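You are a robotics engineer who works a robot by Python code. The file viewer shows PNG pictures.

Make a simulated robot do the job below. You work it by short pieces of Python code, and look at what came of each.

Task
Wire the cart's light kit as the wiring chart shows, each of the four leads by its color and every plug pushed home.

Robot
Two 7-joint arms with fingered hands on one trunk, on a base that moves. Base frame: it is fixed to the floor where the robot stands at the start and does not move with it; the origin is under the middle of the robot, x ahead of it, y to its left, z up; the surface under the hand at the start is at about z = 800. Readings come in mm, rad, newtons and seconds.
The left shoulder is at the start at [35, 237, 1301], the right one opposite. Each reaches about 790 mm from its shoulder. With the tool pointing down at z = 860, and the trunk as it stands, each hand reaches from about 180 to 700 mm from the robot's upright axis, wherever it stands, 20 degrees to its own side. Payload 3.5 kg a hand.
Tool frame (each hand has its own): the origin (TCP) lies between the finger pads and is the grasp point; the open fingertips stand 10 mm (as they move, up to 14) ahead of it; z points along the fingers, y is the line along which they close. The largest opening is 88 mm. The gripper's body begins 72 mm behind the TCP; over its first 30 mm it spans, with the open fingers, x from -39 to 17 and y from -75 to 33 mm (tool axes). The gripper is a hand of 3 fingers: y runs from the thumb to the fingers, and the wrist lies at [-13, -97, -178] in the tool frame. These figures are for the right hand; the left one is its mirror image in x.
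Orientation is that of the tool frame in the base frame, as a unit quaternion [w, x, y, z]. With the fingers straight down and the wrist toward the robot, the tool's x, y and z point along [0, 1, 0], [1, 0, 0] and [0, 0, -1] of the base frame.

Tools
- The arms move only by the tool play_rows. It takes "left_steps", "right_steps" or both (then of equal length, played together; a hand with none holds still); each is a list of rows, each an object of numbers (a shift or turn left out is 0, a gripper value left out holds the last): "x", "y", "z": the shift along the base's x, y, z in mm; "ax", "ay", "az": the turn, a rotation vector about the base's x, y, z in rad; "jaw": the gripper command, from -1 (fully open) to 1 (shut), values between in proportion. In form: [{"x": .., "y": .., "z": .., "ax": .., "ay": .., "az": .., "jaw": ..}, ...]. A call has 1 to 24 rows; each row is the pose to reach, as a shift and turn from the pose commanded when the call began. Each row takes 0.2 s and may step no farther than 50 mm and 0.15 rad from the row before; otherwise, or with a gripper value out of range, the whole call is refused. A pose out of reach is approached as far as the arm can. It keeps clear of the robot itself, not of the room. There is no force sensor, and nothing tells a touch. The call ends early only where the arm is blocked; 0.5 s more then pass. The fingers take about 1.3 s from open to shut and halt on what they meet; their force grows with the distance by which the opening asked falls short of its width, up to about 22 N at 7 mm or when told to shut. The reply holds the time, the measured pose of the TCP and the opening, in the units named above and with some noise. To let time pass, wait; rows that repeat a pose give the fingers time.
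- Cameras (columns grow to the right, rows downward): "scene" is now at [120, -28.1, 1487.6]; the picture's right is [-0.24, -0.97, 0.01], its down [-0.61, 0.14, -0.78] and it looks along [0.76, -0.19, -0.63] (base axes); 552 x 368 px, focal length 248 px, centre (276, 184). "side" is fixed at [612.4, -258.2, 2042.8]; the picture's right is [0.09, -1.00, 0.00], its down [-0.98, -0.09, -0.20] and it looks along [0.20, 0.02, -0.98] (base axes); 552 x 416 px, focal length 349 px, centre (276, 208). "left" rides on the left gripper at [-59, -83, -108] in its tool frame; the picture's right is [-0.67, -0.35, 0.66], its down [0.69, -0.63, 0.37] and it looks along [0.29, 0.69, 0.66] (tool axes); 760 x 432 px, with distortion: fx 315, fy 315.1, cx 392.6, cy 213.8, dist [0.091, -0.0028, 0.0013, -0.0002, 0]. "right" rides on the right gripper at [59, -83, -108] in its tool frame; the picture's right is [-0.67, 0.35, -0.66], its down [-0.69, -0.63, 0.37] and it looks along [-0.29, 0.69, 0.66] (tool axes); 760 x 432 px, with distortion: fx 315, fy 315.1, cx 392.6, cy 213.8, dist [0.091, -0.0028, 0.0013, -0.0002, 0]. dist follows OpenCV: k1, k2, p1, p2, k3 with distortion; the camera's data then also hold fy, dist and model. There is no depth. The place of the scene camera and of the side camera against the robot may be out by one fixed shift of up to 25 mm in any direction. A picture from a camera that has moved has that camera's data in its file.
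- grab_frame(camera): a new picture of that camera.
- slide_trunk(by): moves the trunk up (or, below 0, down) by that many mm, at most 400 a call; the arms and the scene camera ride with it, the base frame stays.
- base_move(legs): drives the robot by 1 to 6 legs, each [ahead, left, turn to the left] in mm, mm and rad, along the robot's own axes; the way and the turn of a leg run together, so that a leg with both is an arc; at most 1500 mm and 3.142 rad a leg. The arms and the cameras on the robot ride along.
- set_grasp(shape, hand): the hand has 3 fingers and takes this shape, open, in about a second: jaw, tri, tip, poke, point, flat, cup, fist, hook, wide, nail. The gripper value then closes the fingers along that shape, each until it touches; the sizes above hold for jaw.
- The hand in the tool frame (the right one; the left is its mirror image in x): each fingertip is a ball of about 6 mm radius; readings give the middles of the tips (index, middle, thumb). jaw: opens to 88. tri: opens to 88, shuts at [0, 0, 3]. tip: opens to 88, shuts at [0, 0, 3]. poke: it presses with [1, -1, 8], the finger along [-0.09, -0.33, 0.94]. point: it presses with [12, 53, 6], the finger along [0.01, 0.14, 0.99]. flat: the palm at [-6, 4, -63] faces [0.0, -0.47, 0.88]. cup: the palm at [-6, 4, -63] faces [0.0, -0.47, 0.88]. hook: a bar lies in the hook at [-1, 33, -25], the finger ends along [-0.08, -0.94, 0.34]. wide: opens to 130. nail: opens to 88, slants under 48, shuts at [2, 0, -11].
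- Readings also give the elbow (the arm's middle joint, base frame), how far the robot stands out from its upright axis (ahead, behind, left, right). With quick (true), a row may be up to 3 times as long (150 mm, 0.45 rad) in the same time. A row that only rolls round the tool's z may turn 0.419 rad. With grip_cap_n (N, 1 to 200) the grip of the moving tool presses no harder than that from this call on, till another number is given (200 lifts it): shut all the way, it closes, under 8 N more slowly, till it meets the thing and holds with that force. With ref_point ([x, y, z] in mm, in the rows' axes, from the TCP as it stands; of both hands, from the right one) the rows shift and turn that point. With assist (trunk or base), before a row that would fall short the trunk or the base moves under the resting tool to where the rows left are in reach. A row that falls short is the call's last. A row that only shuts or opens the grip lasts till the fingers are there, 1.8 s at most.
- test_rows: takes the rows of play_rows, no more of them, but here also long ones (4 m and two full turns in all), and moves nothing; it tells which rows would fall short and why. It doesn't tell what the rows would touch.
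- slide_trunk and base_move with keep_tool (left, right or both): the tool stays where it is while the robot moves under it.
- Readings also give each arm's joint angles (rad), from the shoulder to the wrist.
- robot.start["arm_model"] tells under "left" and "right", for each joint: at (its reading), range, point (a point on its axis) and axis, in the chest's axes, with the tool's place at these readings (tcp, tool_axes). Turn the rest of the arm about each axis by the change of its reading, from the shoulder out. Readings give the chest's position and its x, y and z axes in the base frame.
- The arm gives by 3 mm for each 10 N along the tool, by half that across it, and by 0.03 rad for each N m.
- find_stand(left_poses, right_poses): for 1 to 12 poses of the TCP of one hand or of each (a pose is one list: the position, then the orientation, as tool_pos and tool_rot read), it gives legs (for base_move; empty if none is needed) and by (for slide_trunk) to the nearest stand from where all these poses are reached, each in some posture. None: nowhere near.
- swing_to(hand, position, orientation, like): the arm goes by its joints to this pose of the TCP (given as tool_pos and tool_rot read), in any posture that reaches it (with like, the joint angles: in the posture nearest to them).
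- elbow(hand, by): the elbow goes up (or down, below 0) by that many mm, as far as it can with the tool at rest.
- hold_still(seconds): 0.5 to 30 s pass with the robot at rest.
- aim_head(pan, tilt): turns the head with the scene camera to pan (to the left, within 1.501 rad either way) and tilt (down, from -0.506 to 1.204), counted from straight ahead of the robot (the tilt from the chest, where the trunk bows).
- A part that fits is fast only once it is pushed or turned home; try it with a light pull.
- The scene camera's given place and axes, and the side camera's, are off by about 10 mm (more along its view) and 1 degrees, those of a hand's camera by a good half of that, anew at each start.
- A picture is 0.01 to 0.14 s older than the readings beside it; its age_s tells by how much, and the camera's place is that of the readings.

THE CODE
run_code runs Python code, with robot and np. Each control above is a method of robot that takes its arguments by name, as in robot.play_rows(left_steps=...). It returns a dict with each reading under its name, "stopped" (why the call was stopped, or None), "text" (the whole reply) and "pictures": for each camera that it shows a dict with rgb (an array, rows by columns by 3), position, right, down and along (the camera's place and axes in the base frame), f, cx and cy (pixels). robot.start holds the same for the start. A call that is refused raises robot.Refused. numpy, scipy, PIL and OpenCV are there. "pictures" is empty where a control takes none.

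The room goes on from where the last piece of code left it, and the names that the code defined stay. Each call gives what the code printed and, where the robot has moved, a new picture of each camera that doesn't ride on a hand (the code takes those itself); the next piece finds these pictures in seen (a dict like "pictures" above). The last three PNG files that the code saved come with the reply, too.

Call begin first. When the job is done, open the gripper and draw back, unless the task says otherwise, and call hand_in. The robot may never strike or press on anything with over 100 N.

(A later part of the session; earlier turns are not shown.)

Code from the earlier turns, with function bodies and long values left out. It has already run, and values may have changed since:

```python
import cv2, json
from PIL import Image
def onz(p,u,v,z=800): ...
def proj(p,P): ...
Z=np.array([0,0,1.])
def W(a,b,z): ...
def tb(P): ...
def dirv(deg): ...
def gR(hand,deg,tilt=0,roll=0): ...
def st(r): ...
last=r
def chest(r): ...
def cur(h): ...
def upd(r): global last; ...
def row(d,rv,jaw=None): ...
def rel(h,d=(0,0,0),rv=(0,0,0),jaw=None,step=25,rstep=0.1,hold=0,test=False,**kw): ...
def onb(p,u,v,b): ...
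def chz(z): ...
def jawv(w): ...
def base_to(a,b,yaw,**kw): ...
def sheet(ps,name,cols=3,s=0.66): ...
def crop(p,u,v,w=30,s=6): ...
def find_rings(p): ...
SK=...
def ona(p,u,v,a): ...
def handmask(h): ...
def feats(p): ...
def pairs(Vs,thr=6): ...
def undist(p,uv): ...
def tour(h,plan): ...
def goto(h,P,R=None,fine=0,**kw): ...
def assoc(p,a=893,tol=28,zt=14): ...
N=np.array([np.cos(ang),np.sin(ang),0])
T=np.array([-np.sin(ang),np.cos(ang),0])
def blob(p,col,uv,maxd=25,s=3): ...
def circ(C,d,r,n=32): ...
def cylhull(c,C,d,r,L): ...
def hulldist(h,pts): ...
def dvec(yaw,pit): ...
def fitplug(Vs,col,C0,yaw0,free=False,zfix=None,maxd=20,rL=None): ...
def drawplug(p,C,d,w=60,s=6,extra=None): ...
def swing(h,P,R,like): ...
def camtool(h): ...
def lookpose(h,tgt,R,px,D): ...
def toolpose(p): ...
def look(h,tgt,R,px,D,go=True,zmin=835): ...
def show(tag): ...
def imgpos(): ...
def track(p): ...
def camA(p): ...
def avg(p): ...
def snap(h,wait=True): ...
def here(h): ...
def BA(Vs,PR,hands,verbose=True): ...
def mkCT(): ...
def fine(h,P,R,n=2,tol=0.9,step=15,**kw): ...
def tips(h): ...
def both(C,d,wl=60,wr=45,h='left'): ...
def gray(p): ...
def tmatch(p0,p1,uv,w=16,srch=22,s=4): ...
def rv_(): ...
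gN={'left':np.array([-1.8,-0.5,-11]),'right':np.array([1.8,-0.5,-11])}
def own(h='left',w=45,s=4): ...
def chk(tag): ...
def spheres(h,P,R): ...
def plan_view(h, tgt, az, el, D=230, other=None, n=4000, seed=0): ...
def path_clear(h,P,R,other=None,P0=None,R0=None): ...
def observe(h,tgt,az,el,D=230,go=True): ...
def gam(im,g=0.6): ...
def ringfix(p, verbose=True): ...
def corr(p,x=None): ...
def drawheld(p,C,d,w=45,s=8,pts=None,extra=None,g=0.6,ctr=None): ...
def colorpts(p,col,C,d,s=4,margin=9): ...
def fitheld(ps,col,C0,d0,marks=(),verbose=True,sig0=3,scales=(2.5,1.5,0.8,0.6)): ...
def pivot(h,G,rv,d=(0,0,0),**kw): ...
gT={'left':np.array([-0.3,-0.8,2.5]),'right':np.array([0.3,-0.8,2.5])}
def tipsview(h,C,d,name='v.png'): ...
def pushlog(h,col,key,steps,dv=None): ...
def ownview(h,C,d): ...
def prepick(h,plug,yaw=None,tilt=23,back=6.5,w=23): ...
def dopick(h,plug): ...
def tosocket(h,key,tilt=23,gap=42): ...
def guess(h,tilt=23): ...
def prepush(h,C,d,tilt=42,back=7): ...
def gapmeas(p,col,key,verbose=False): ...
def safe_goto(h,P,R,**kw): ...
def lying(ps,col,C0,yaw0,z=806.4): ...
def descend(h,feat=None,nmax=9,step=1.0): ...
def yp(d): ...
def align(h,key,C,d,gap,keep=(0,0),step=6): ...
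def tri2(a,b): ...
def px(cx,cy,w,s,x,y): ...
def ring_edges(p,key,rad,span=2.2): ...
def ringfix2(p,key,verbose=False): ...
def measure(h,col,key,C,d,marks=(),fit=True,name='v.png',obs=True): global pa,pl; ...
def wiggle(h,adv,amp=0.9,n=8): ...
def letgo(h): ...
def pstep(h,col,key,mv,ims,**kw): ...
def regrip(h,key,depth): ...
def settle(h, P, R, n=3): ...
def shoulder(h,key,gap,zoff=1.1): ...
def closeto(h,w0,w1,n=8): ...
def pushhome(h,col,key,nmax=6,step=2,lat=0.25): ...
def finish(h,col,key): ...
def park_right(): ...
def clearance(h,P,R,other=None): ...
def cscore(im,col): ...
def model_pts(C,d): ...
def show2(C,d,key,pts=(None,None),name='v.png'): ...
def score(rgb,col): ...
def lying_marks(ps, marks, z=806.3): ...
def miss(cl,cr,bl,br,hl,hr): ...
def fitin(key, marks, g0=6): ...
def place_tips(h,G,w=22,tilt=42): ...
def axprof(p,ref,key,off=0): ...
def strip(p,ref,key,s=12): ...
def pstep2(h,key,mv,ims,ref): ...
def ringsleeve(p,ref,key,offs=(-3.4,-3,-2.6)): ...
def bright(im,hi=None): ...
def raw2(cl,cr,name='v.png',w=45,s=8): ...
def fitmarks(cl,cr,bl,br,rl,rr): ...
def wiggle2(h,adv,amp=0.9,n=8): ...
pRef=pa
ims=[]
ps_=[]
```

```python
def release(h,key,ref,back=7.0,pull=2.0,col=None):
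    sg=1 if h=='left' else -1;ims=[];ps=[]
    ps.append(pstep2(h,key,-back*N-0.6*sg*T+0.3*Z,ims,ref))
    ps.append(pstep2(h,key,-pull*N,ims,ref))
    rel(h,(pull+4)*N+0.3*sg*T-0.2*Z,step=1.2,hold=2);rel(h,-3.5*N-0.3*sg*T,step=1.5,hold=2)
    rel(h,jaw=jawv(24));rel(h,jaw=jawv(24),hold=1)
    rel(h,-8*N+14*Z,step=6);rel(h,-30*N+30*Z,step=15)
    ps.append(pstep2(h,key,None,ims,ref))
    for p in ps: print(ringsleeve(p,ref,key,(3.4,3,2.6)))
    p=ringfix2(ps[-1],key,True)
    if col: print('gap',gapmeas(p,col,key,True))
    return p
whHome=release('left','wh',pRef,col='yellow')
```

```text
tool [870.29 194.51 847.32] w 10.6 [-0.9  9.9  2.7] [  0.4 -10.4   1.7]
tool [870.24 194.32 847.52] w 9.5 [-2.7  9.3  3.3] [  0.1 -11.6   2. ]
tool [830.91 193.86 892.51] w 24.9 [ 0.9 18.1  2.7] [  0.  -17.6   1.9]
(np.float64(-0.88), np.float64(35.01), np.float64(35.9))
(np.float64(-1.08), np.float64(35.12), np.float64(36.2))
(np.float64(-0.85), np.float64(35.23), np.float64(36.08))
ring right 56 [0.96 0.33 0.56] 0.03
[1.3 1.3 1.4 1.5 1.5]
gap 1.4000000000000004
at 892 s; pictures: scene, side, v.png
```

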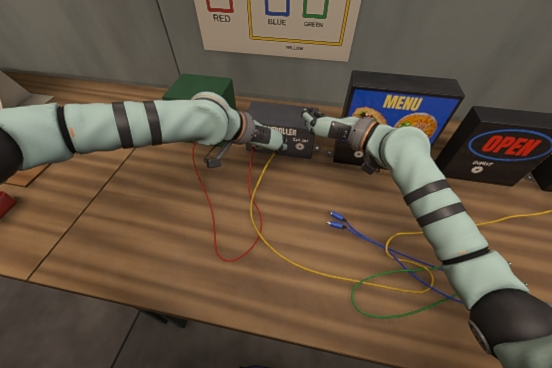

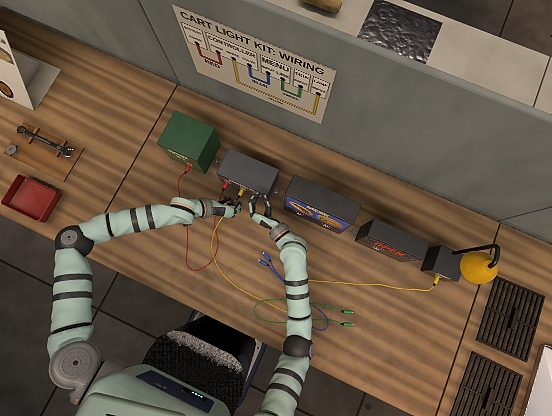

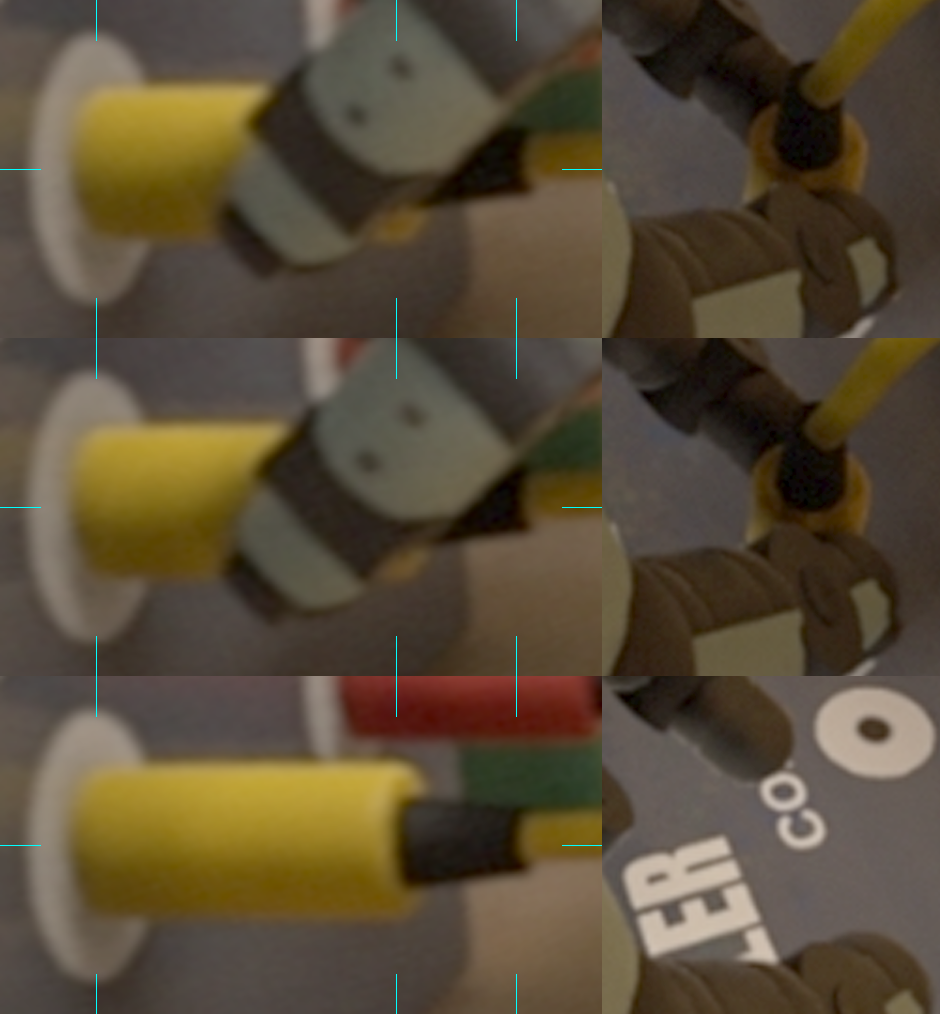

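```python
rel('left',-70*N+50*Z)
print(park_right())
base_to(212,10,0)
st(last)
Vq=tour('left',[((670,20,895),65,20,0),((690,70,885),50,20,0)])
sheet(Vq,'v0.png',2,0.9)
```

```text
True
left tb [768.99 128.64 941.9 ] w 24.9 q [1.271, 1.148, -1.223, 1.946, 1.232, -0.613, -0.365] elb [ 498.39  461.85 1133.1 ]
right tb [ 653.15 -182.66  980.4 ] w 2.9 q [0.777, 1.084, -0.344, 2.063, 2.061, -1.634, 0.197] elb [ 442.12 -464.93 1053.8 ]
base [210.68  10.02] -0.339 chest [ 229.73    6.4  1146.7 ] pitch -7.7644024417545605 [[0.9351, -0.3237, -0.144], [0.3275, 0.9449, 0.003], [0.1351, -0.0499, 0.9896]] [-224.0, 230.0] [571.0, 262.0, 514.0, 556.0] stopped None t 900.9
goto err left [2.71 4.58 0.3 ] 0.13712592094664375
at 907 s; pictures: scene, side, v0.png
```

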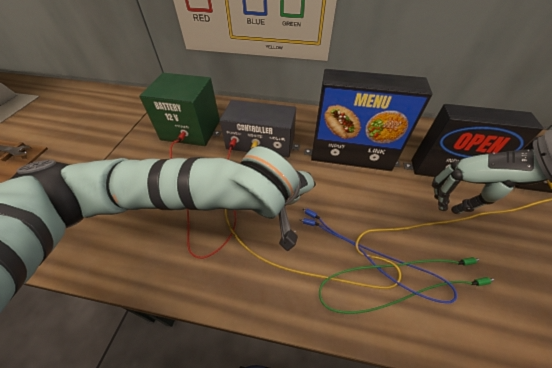

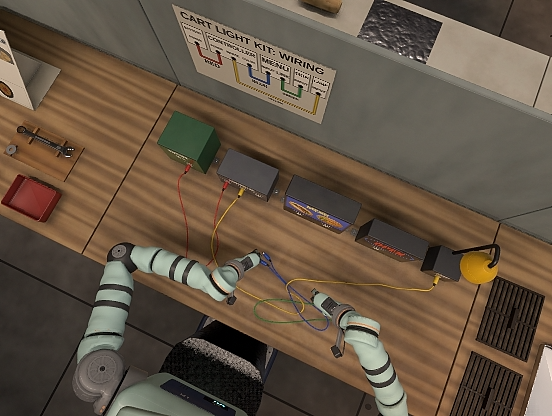

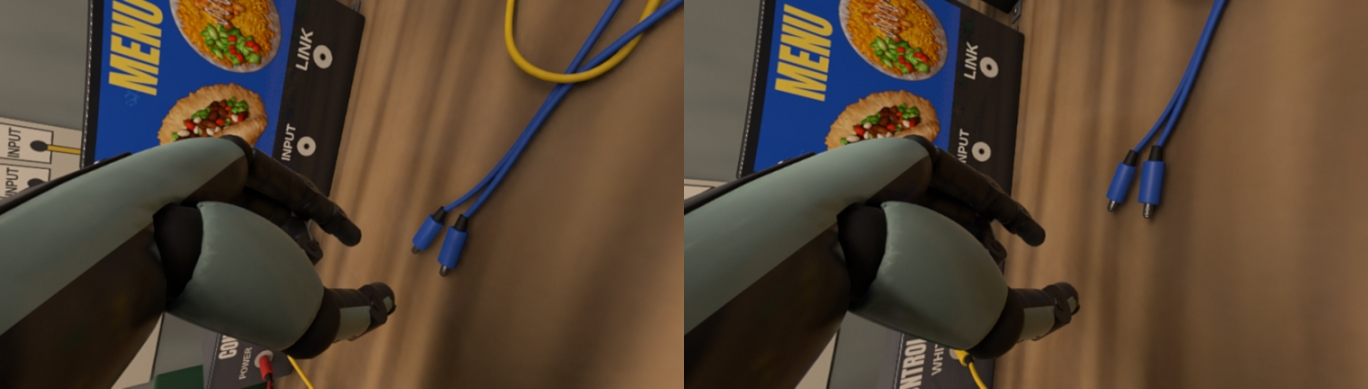

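```python
c1=onz(corr(Vq[1]),(1122-684)/0.9,183/0.9,806.4);c2=onz(corr(Vq[1]),(1152-684)/0.9,183/0.9,806.4)
print(tb(c1),tb(c2))
def lying2(ps,col,C0,yaw0,maxd=9):
    C,d,yaw=fitplug(ps,col,C0,yaw0,zfix=806.4,maxd=maxd);return (C,d,yaw),np.hstack([drawheld(p,C,d,45,5) for p in ps])
B1,i1=lying2(Vq,'blue',c1,55);B2,i2=lying2(Vq,'blue',c2,80)
Image.fromarray(np.vstack([i1,i2])).save('v.png')
Image.fromarray(np.hstack([cv2.resize(gam(np.asarray(Vq[0]['rgb'])[0:320,440:760]),None,fx=2.4,fy=2.4,interpolation=cv2.INTER_CUBIC),cv2.resize(gam(np.asarray(Vq[1]['rgb'])[0:320,400:680]),None,fx=2.4,fy=2.4,interpolation=cv2.INTER_CUBIC)])).save('v0.png')
```

```text
[712.52  22.51 806.4 ] [689.17  23.82 806.4 ]
blue 2 [714.32  22.18 806.4 ] yaw,pitch [65.95  0.  ] r,L 6.2 25 med 0.69
blue 2 [690.48  23.8  806.4 ] yaw,pitch [84.51  0.  ] r,L 6.2 25 med 0.82
at 907 s; pictures: v.png, v0.png
```

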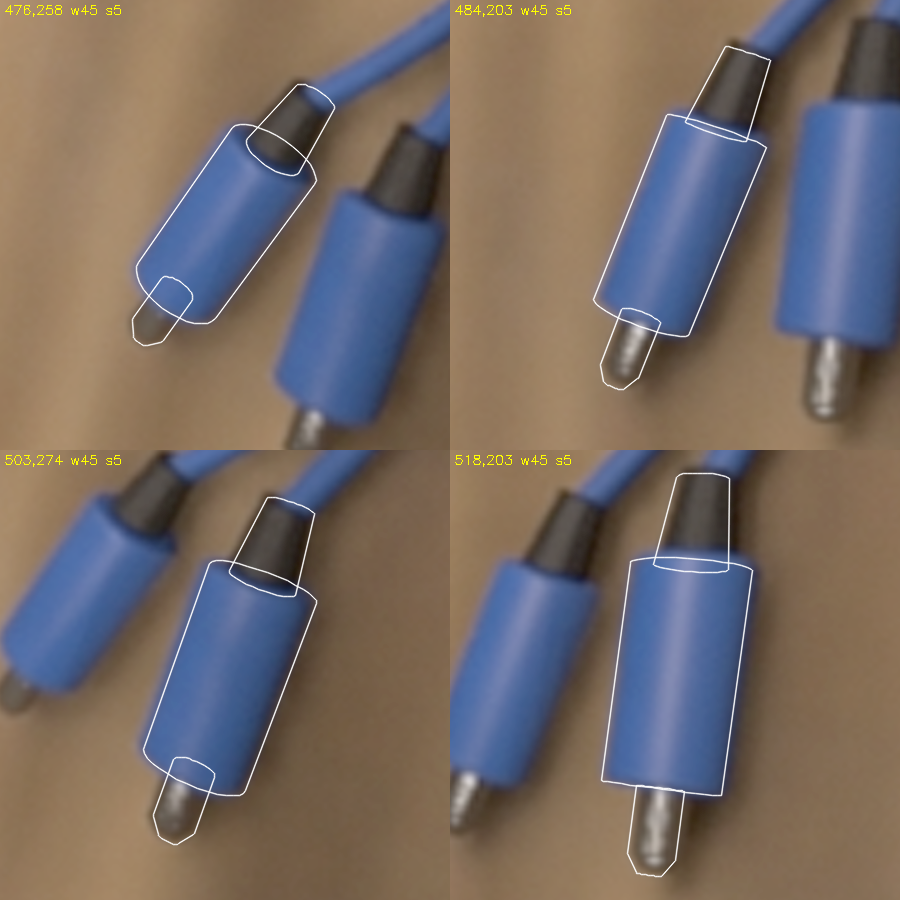

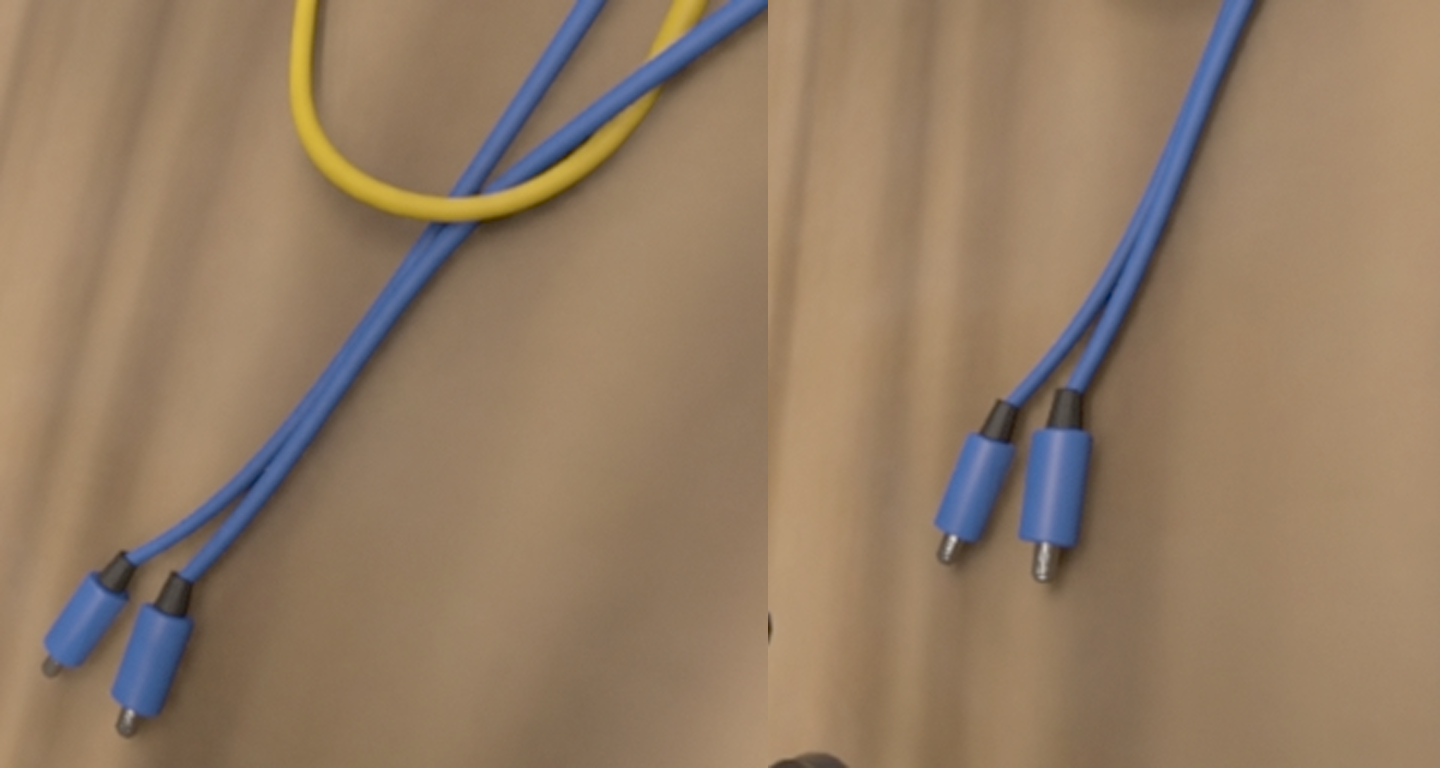

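```python
for roll in (-4,0,4):
    R_=gR('left',84.5,24,roll);print(roll,[(R_@np.array(t))[2].round(1) for t in ([-3.6,7.7,-10.2],[-2.9,-12.4,-12.0])])
pl_=(B2[0]+B2[1]*16,B2[1],B2[2])
im=prepick('left',pl_,back=5,w=19,tilt=24)
p=snap('left');Image.fromarray(np.hstack([drawheld(p,B2[0],B2[1],70,5,extra=tips('left')[[0,2]],g=0.7),drawheld(p,B1[0],B1[1],70,5,g=0.7)])).save('v.png')
```

```text
-4 [np.float64(8.4), np.float64(8.9)]
0 [np.float64(7.9), np.float64(9.8)]
4 [np.float64(7.3), np.float64(10.6)]
fine left 1 [-1.39 -0.44 -0.87] 0.2
fine left 1 [ 0.26 -0.07  2.46] 0.67
[array([14.88, -1.59,  2.09]), array([-15.14,   0.64,   1.95])]
at 915 s; pictures: scene, side, v.png
```

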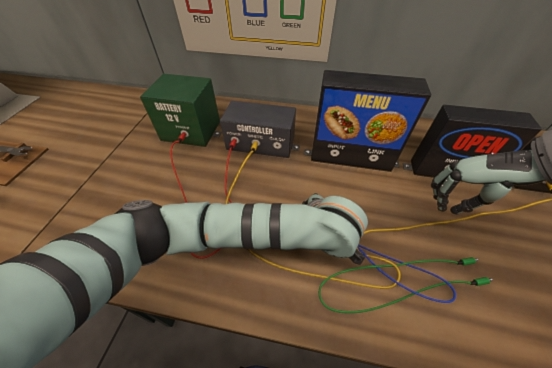

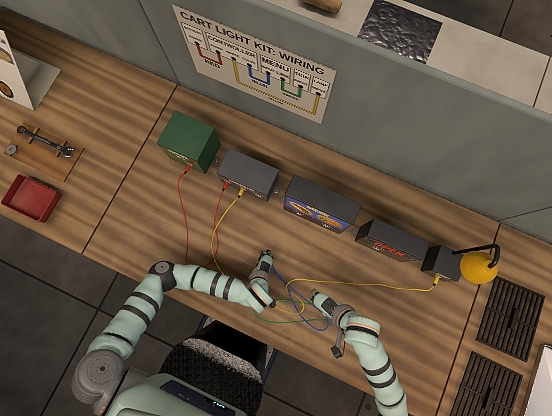

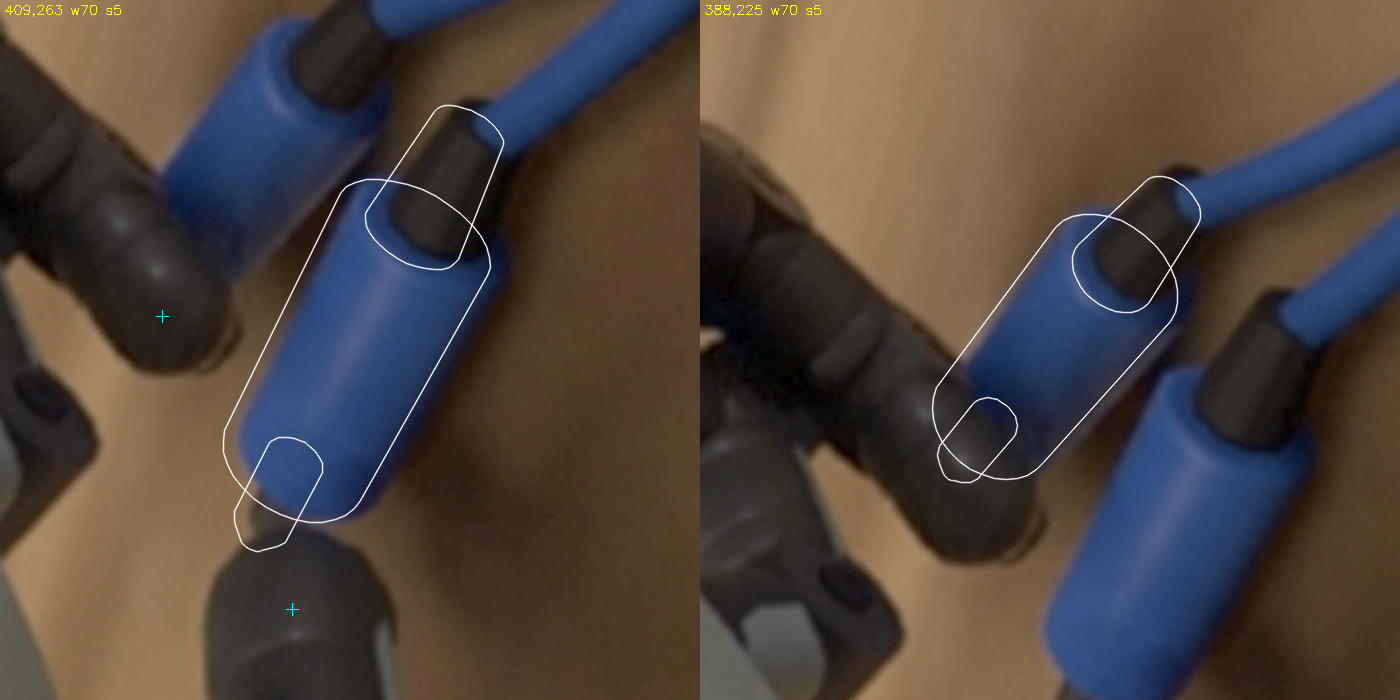

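```python
h='left';dB=B2[1];side=-np.cross(Z,dB)   # toward the index
print(tb(side))
P,R=here(h);G=P+R@gN[h];print(tb(G))
pivot(h,G,dB*np.radians(-4),-Z*3.5,step=2,rstep=0.03,hold=2)
rel(h,side*4.5,step=1.5,hold=1)
rel(h,-dB*15,step=2,hold=1)
rel(h,-side*4.5+Z*1.5,step=1.5,hold=2,jaw=jawv(21))
P,R=here(h);print(tb(P+R@gN[h]),[tb(t) for t in tips(h)[[0,2]]])
p=snap('left');Image.fromarray(np.hstack([drawheld(p,B2[0],B2[1],70,5,extra=tips('left')[[0,2]],g=0.7),drawheld(p,B1[0],B1[1],70,5,g=0.7)])).save('v.png')
```

```text
[ 1.  -0.1 -0. ]
[691.28  34.05 814.37]
[690.42  19.7  811.05] [array([707.64,  18.41, 810.79]), array([674.67,  20.78, 810.08])]
at 922 s; pictures: scene, side, v.png
```

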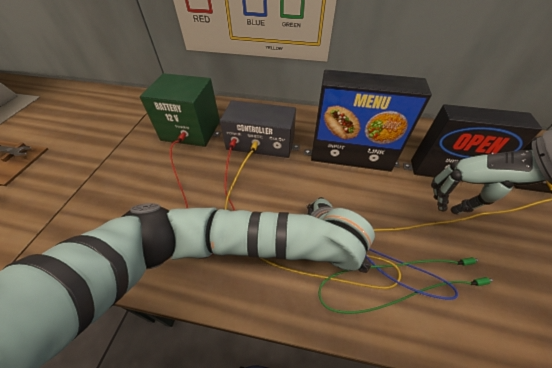

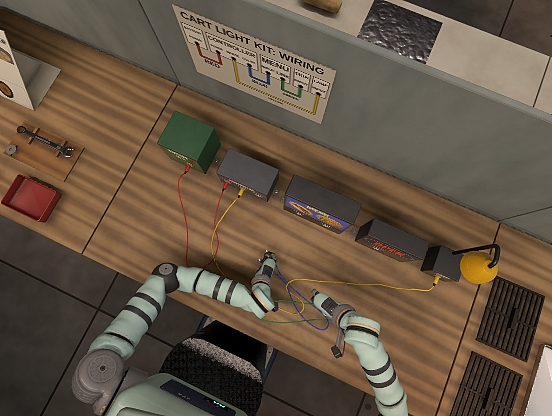

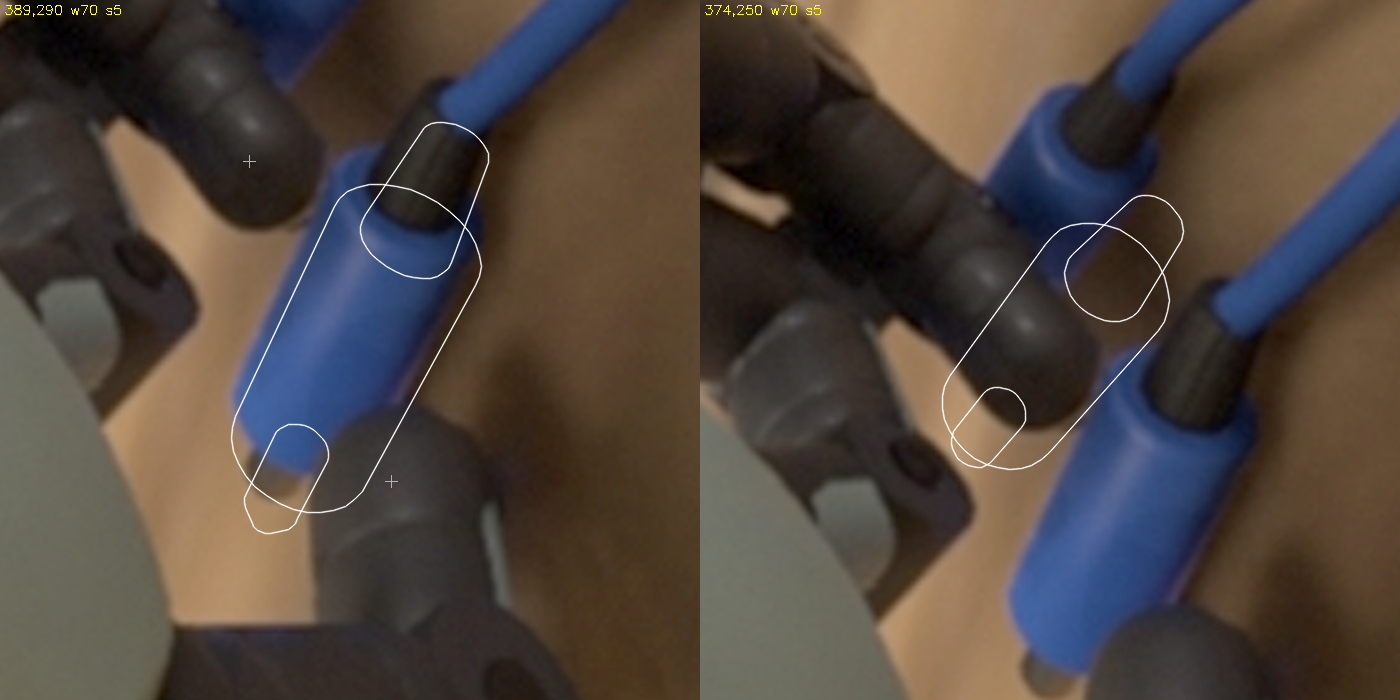

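```python
B2=lying_marks([p],[(0,'ball',px(389,290,70,5,276,474)),(0,'rear',px(389,290,70,5,408,197))])
P,R=here(h);G=P+R@gN[h];Gw=B2[0]-B2[1]*5;e=Gw-G;print(tb(e),tb(G))
```

```text
[692.38  21.53 806.3 ] 86.69947470232495 [ 0.44 -0.14 -0.3   0.14]
[ 1.87 -3.17 -4.59] [690.22  19.71 810.89]
at 922 s; pictures: v.png
```

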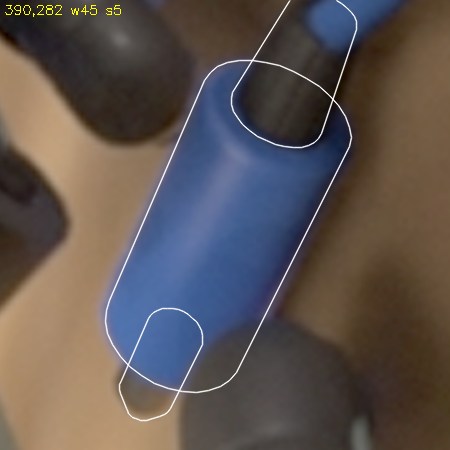

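```python
def descend2(h,nmax=8,step=1.0):
    p0_=snap(h);c0=corr(p0_);tp=tips(h);uvi=proj(c0,tp[0])[0];uvt=proj(c0,tp[2])[0];zs=[]
    for i in range(1,nmax+1):
        rel(h,-Z*step,hold=2);p=snap(h,False)
        fi=tmatch(p0_,p,uvi,12,8);ft=tmatch(p0_,p,uvt,12,8)
        P,R=toolpose(p);z=(P+R@gN[h])[2];a,b=np.linalg.norm(fi),np.linalg.norm(ft)
        print(i,'z',z.round(1),'index',fi,'thumb',ft)
        if z<806.3 or (z<809 and (min(a,b)>0.6 or max(a,b)>3.5)): break
def dopick2(h,plug):
    descend2(h)
    rel(h,jaw=1,grip_cap_n=5);rel(h,jaw=1,hold=3);print(last[h+'_grip_width'],last[h+'_fingertips'])
    _,i1=ownview(h,plug[0],plug[1])
    rel(h,Z*16,step=6,hold=2);print(last[h+'_grip_width'],last[h+'_fingertips'])
    _,i2=ownview(h,plug[0]+15*Z,plug[1]);Image.fromarray(np.hstack([i1,i2])).save('v.png')
rel('left',1.5*N-2.6*T,rv=Z*np.radians(1.5),step=1.5,hold=2)
dopick2('left',B2)
```

```text
1 z 811.1 index [1.92 2.28] thumb [0.11 0.34]
2 z 810.8 index [0.72 1.01] thumb [-0.15 -0.01]
3 z 811.1 index [0.42 0.87] thumb [-0.17 -0.01]
4 z 811.8 index [0.37 0.91] thumb [-0.21 -0.04]
5 z 811.1 index [1.56 2.65] thumb [-0.19 -0.03]
6 z 810.2 index [1.63 2.04] thumb [-0.23 -0.04]
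7 z 809.2 index [-0.04  0.75] thumb [-0.29 -0.06]
8 z 809.9 index [0.96 0.99] thumb [-0.15  0.57]
11.8 [[-3.8, 9.7, -12.4], [6.7, -3.1, -47.5], [-1.4, -11.1, -12.8]]
9.0 [[-3.0, 9.1, -9.8], [7.5, -3.0, -46.6], [-2.6, -12.3, -11.9]]
at 934 s; pictures: scene, side, v.png
```

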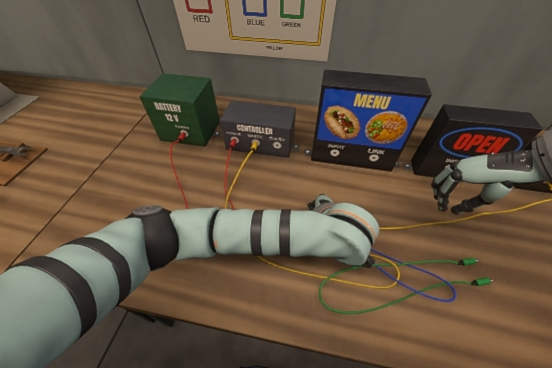

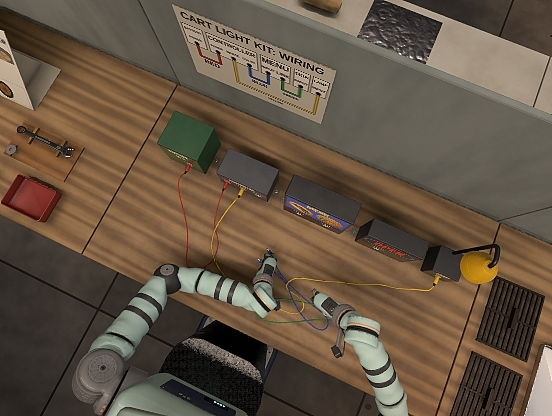

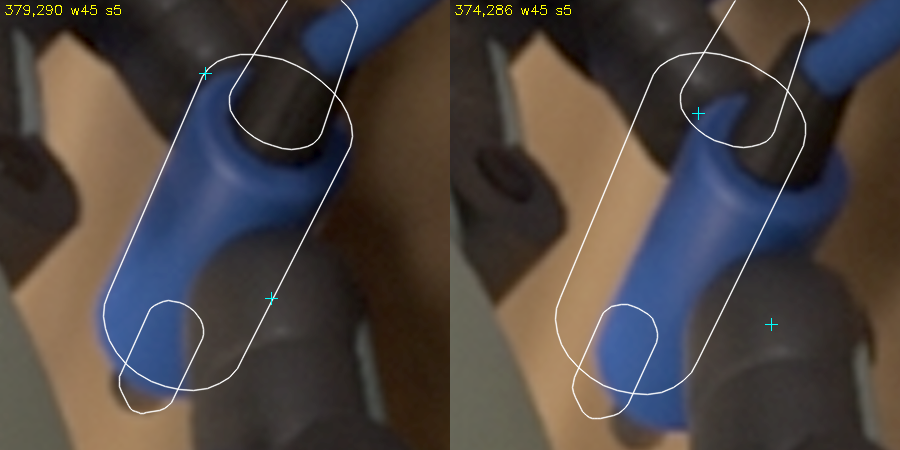

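```python
rel('left',jaw=1,grip_cap_n=8)
rel('left',Z*50+N*8,step=10)
R1=gR('left',35,24);P1=W(745,5,872);t=goto('left',P1,R1,test=True);print(t[:100])
if t.startswith('every'): goto('left',P1,R1,step=10,rstep=0.06)
print(last['left_grip_width'],last['left_fingertips'])
base_to(212,-140,0,keep_tool='left')
st(last)
C,d=guess('left',24);p,im=ownview('left',C,d);Image.fromarray(im).save('v.png')
```

```text
every row is in reach
left fingertips at the last pose, as now bent (base frame): [[702.0, -252.0, 8
8.6 [[-3.0, 9.1, -9.8], [7.3, -2.5, -45.2], [-2.6, -12.3, -11.9]]
left tb [747.48   4.3  872.2 ] w 8.6 q [1.119, 1.031, -1.159, 1.976, 0.991, -1.073, 0.59] elb [ 500.42  301.35 1082.  ]
right tb [ 654.13 -331.04  981.  ] w 2.9 q [0.778, 1.084, -0.344, 2.065, 2.063, -1.634, 0.197] elb [ 442.8  -614.89 1051.8 ]
base [ 214.71 -137.71] -0.331 chest [ 230.29 -139.26 1148.  ] pitch -7.799099434017968 [[0.9341, -0.3265, -0.1441], [0.3301, 0.9439, 0.0012], [0.1357, -0.0487, 0.9896]] [-224.0, 231.0] [556.0, 262.0, 499.0, 554.0] stopped None t 943.3
at 946 s; pictures: scene, side, v.png
```

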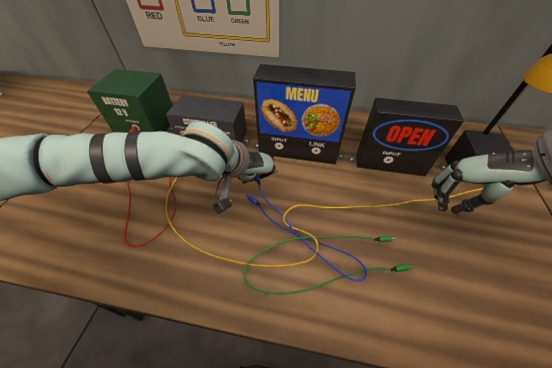

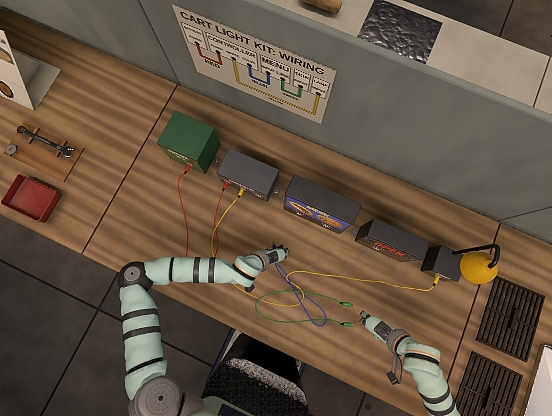

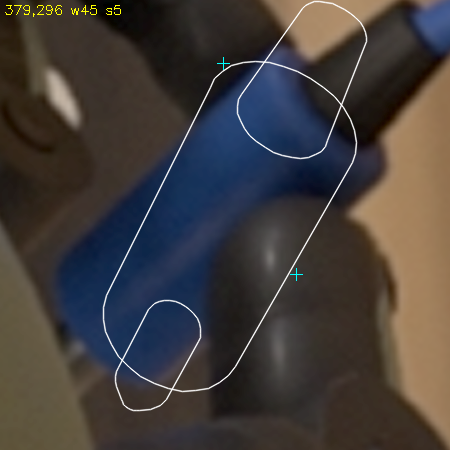

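```python
goto('left',W(800,-16,845),gR('left',8,24),step=8,rstep=0.06)
tosocket('left','in',24,42)
print(last['left_grip_width'])
pa=observe('right',SK['in']-N*15,22,16,230)
C,d=guess('left',24)
C,d=measure('left','blue','in',C,dvec(0,15))
```

```text
8.0
view [847.95 -88.97 961.37] px [194. 187.] clear 28 28 reach 522
ring: few edges 9
ring right 72 [ 1.12 -1.    0.65] 0.02
held [855.1  -18.06 845.1 ] yaw,pitch [ 0.5 23.8] tip [875.5  -17.89 854.1 ] sd [0.15 0.16 0.12 0.94 0.88]
tip-socket [-14.4    1.66   8.76] w 4.9 tool [853.97 -20.6  840.85]
at 960 s; pictures: scene, side, v.png
```

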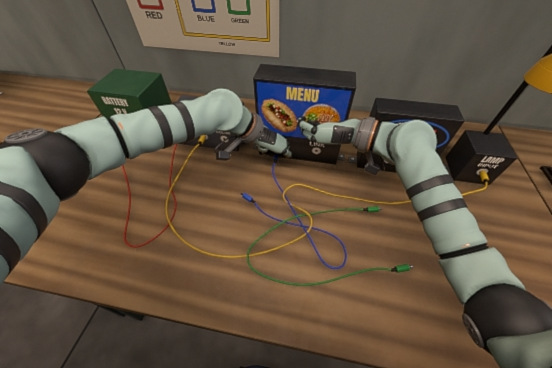

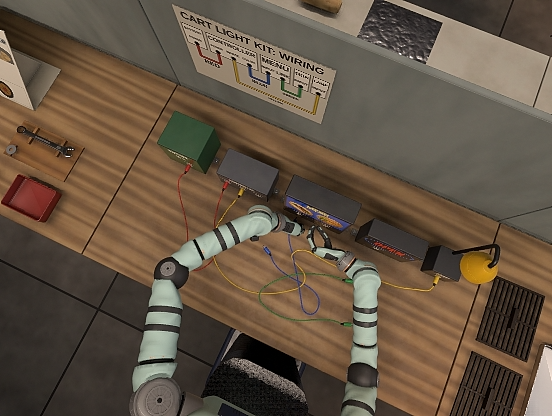

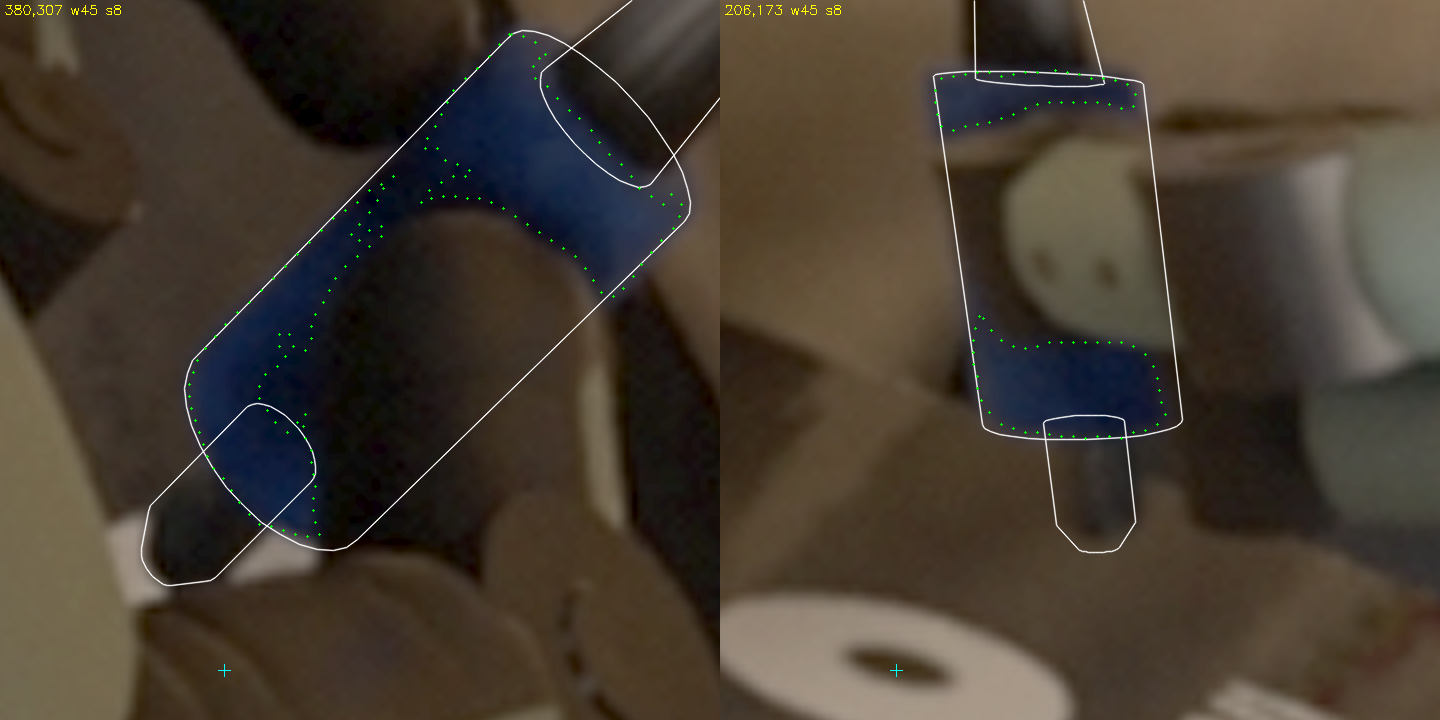

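```python
h='left'
P,R=here(h);G=P+R@gN[h];print(tb(G))
rel(h,W(836,-19,816)-G,step=5,hold=2)
print(last['left_grip_width'])
rel(h,-Z*5,step=1.5,hold=2)
print(last['left_grip_width'])
rel(h,jaw=jawv(21),grip_cap_n=200);rel(h,jaw=jawv(21),hold=2)
P,R=here(h);G=P+R@gN[h];print(tb(G))
pl=snap('left');pa=snap('right',False)
C,d,pts=fitheld([pl,pa],'blue',W(841,-18,806.4),N)
show2(C,d,'in',pts)
```

```text
[847.28 -19.96 848.83]
0.3
0.3
[835.5  -20.08 810.72]
held [845.18 -11.44 807.1 ] yaw,pitch [12.98 -3.53] tip [866.87  -6.44 805.73] sd [1.98 2.08 1.27 8.03 4.94]
at 967 s; pictures: scene, side, v.png
```

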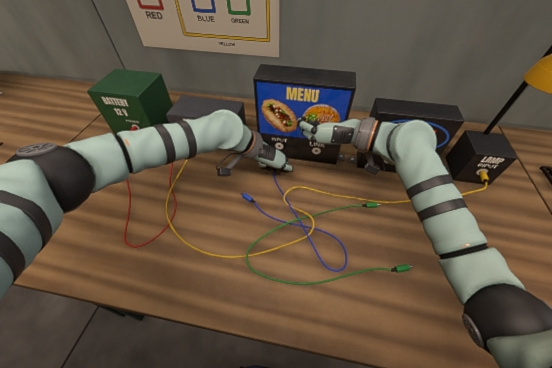

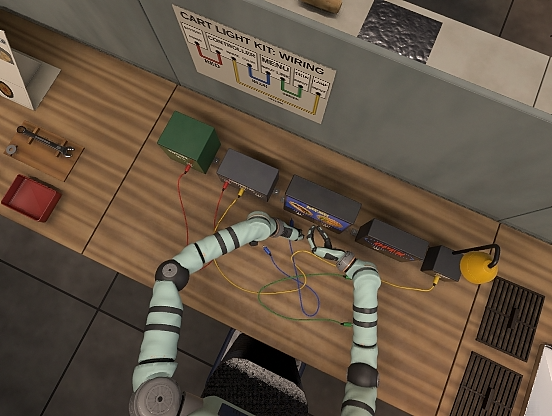

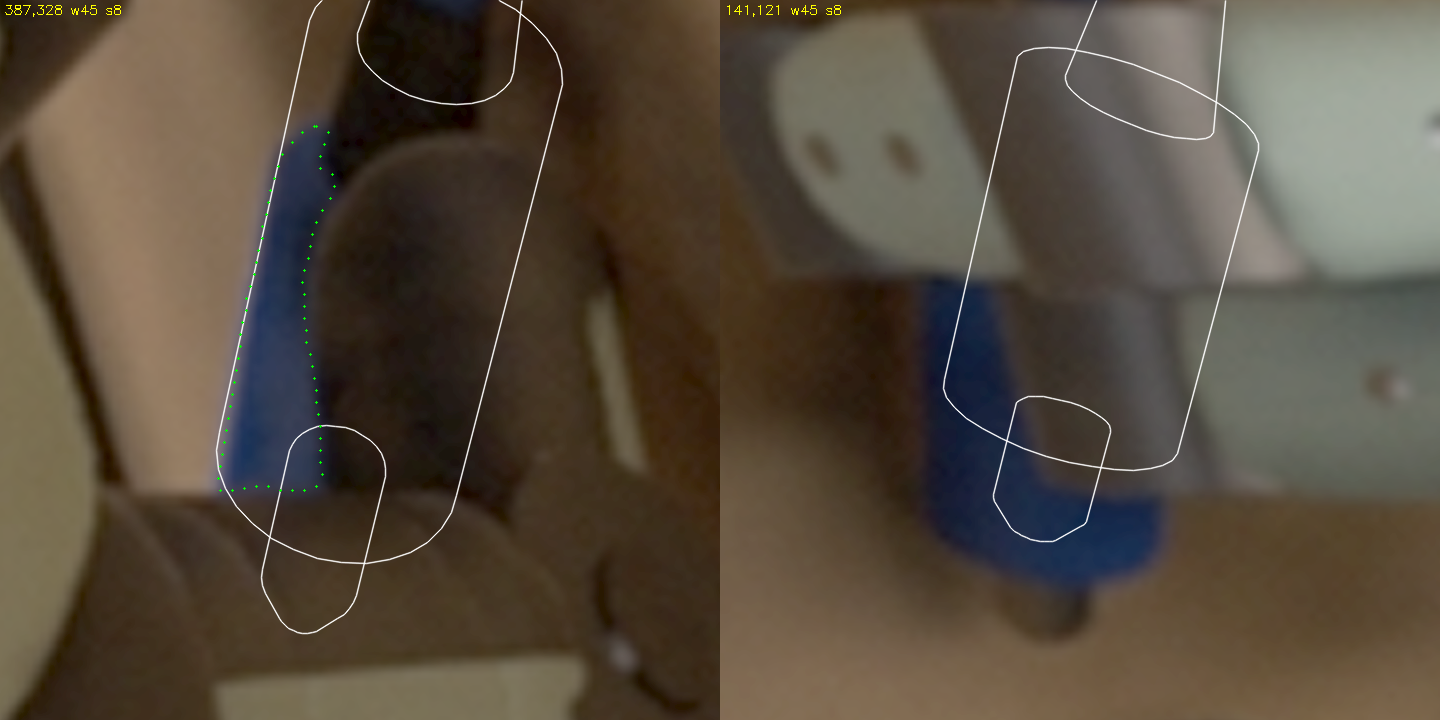

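```python
rel('left',Z*30-N*18,step=10,hold=1)
pl=snap('left');pa=snap('right',False)
C,d,pts=fitheld([pl,pa],'blue',W(852,-8,806.4),dirv(25))
show2(C,d,'in',pts)
sheet([pl,pa],'v0.png',2,0.9)
```

```text
held [855.53  -9.75 805.73] yaw,pitch [24.28  0.42] tip [875.86  -0.57 805.89] sd [0.22 0.17 0.11 1.33 0.86]
at 968 s; pictures: scene, side, v.png, v0.png
```

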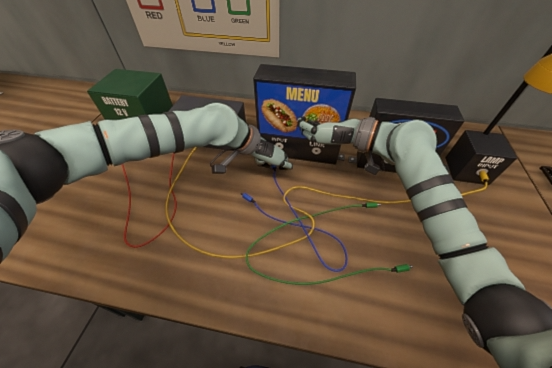

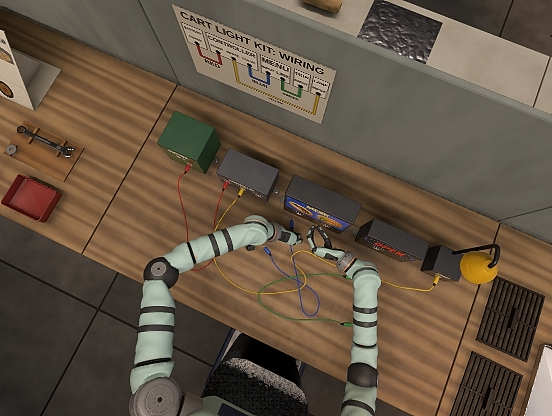

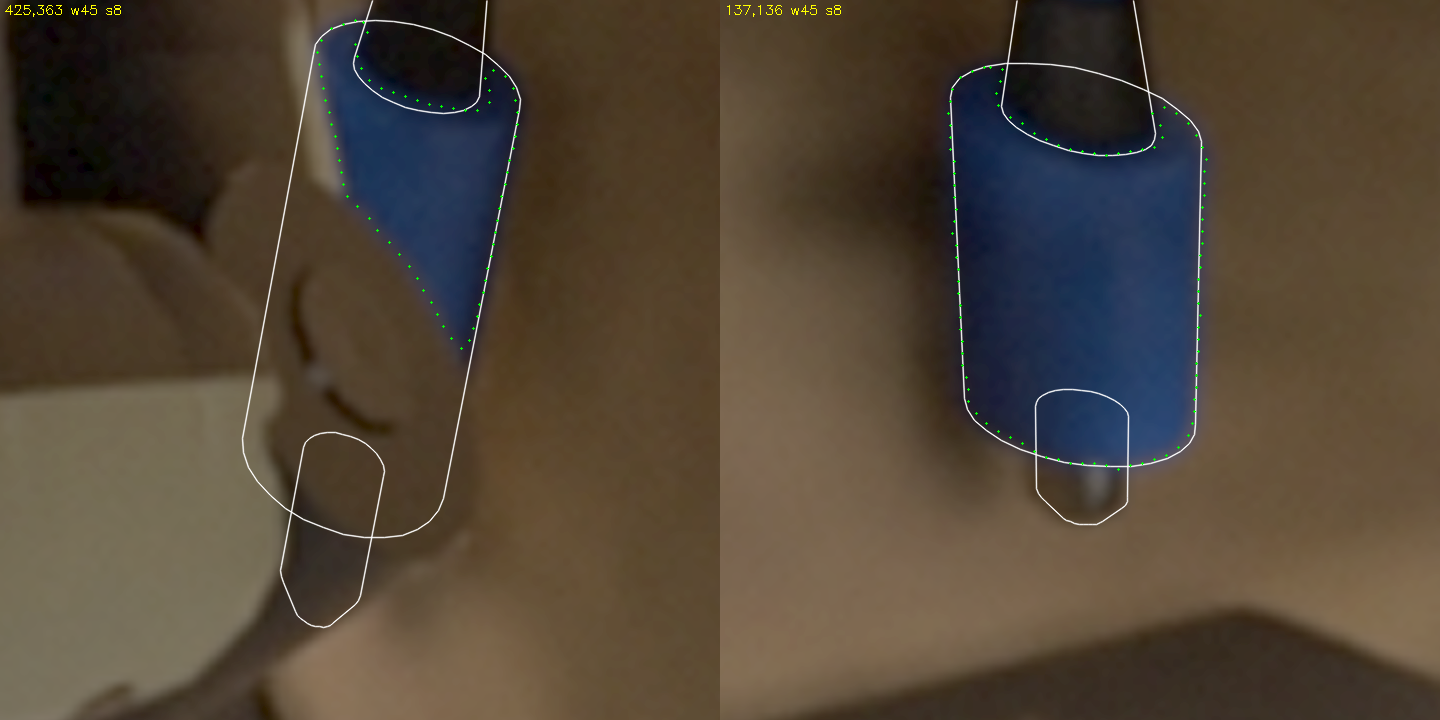

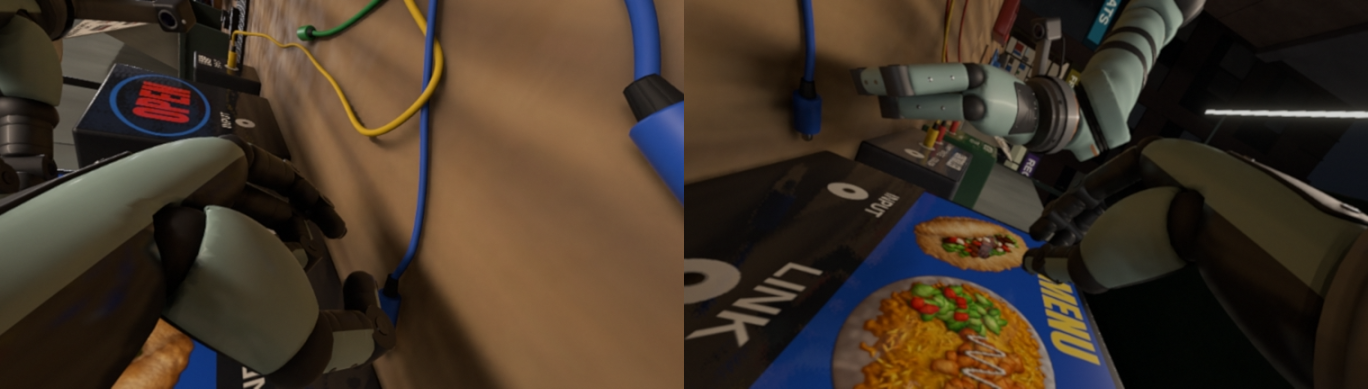

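```python
B2=(np.array([C[0],C[1],806.3]),dirv(24.3),24.3)
def prepick_tip(h,plug,tilt=38,back=5.5,w=22,z=812):
    if last[h+'_shape']!='tip': upd(robot.set_grasp(shape='tip',hand=h))
    rel(h,jaw=jawv(w),grip_cap_n=200)
    Rg=gR(h,plug[2],tilt);G=plug[0]-plug[1]*back;G[2]=z;P=G-Rg@gT[h]
    o_='left' if h=='right' else 'right'
    print('clear',clearance(h,P+Z*20,Rg,spheres(o_,*cur(o_))))
    t=goto(h,P+Z*30,Rg,test=True)
    if not t.startswith('every'): print(t);return
    goto(h,P+Z*30,Rg)
    fine(h,P+Z*10,Rg,step=10,n=1);fine(h,P,Rg,step=4,n=1)
    p,im=ownview(h,plug[0],plug[1]);print([tb(t-G) for t in tips(h)[[0,2]]]);return im
rel('left',-N*12+Z*8)
im=prepick_tip('left',B2)
pa=snap('right',False)
Image.fromarray(np.hstack([im,drawheld(pa,B2[0],B2[1],56,4,extra=tips('left')[[0,2]])[:448].repeat(1,0)[np.r_[0:448,447,447]]])).save('v.png')
```

```text
clear 7.578703819401085
fine left 1 [ 0.8  -0.54  1.89] 0.43
fine left 1 [1.39 1.4  0.08] 0.29
[array([  9.57, -13.4 ,  -0.14]), array([-5.21, 16.68, -0.35])]
at 976 s; pictures: scene, side, v.png
```

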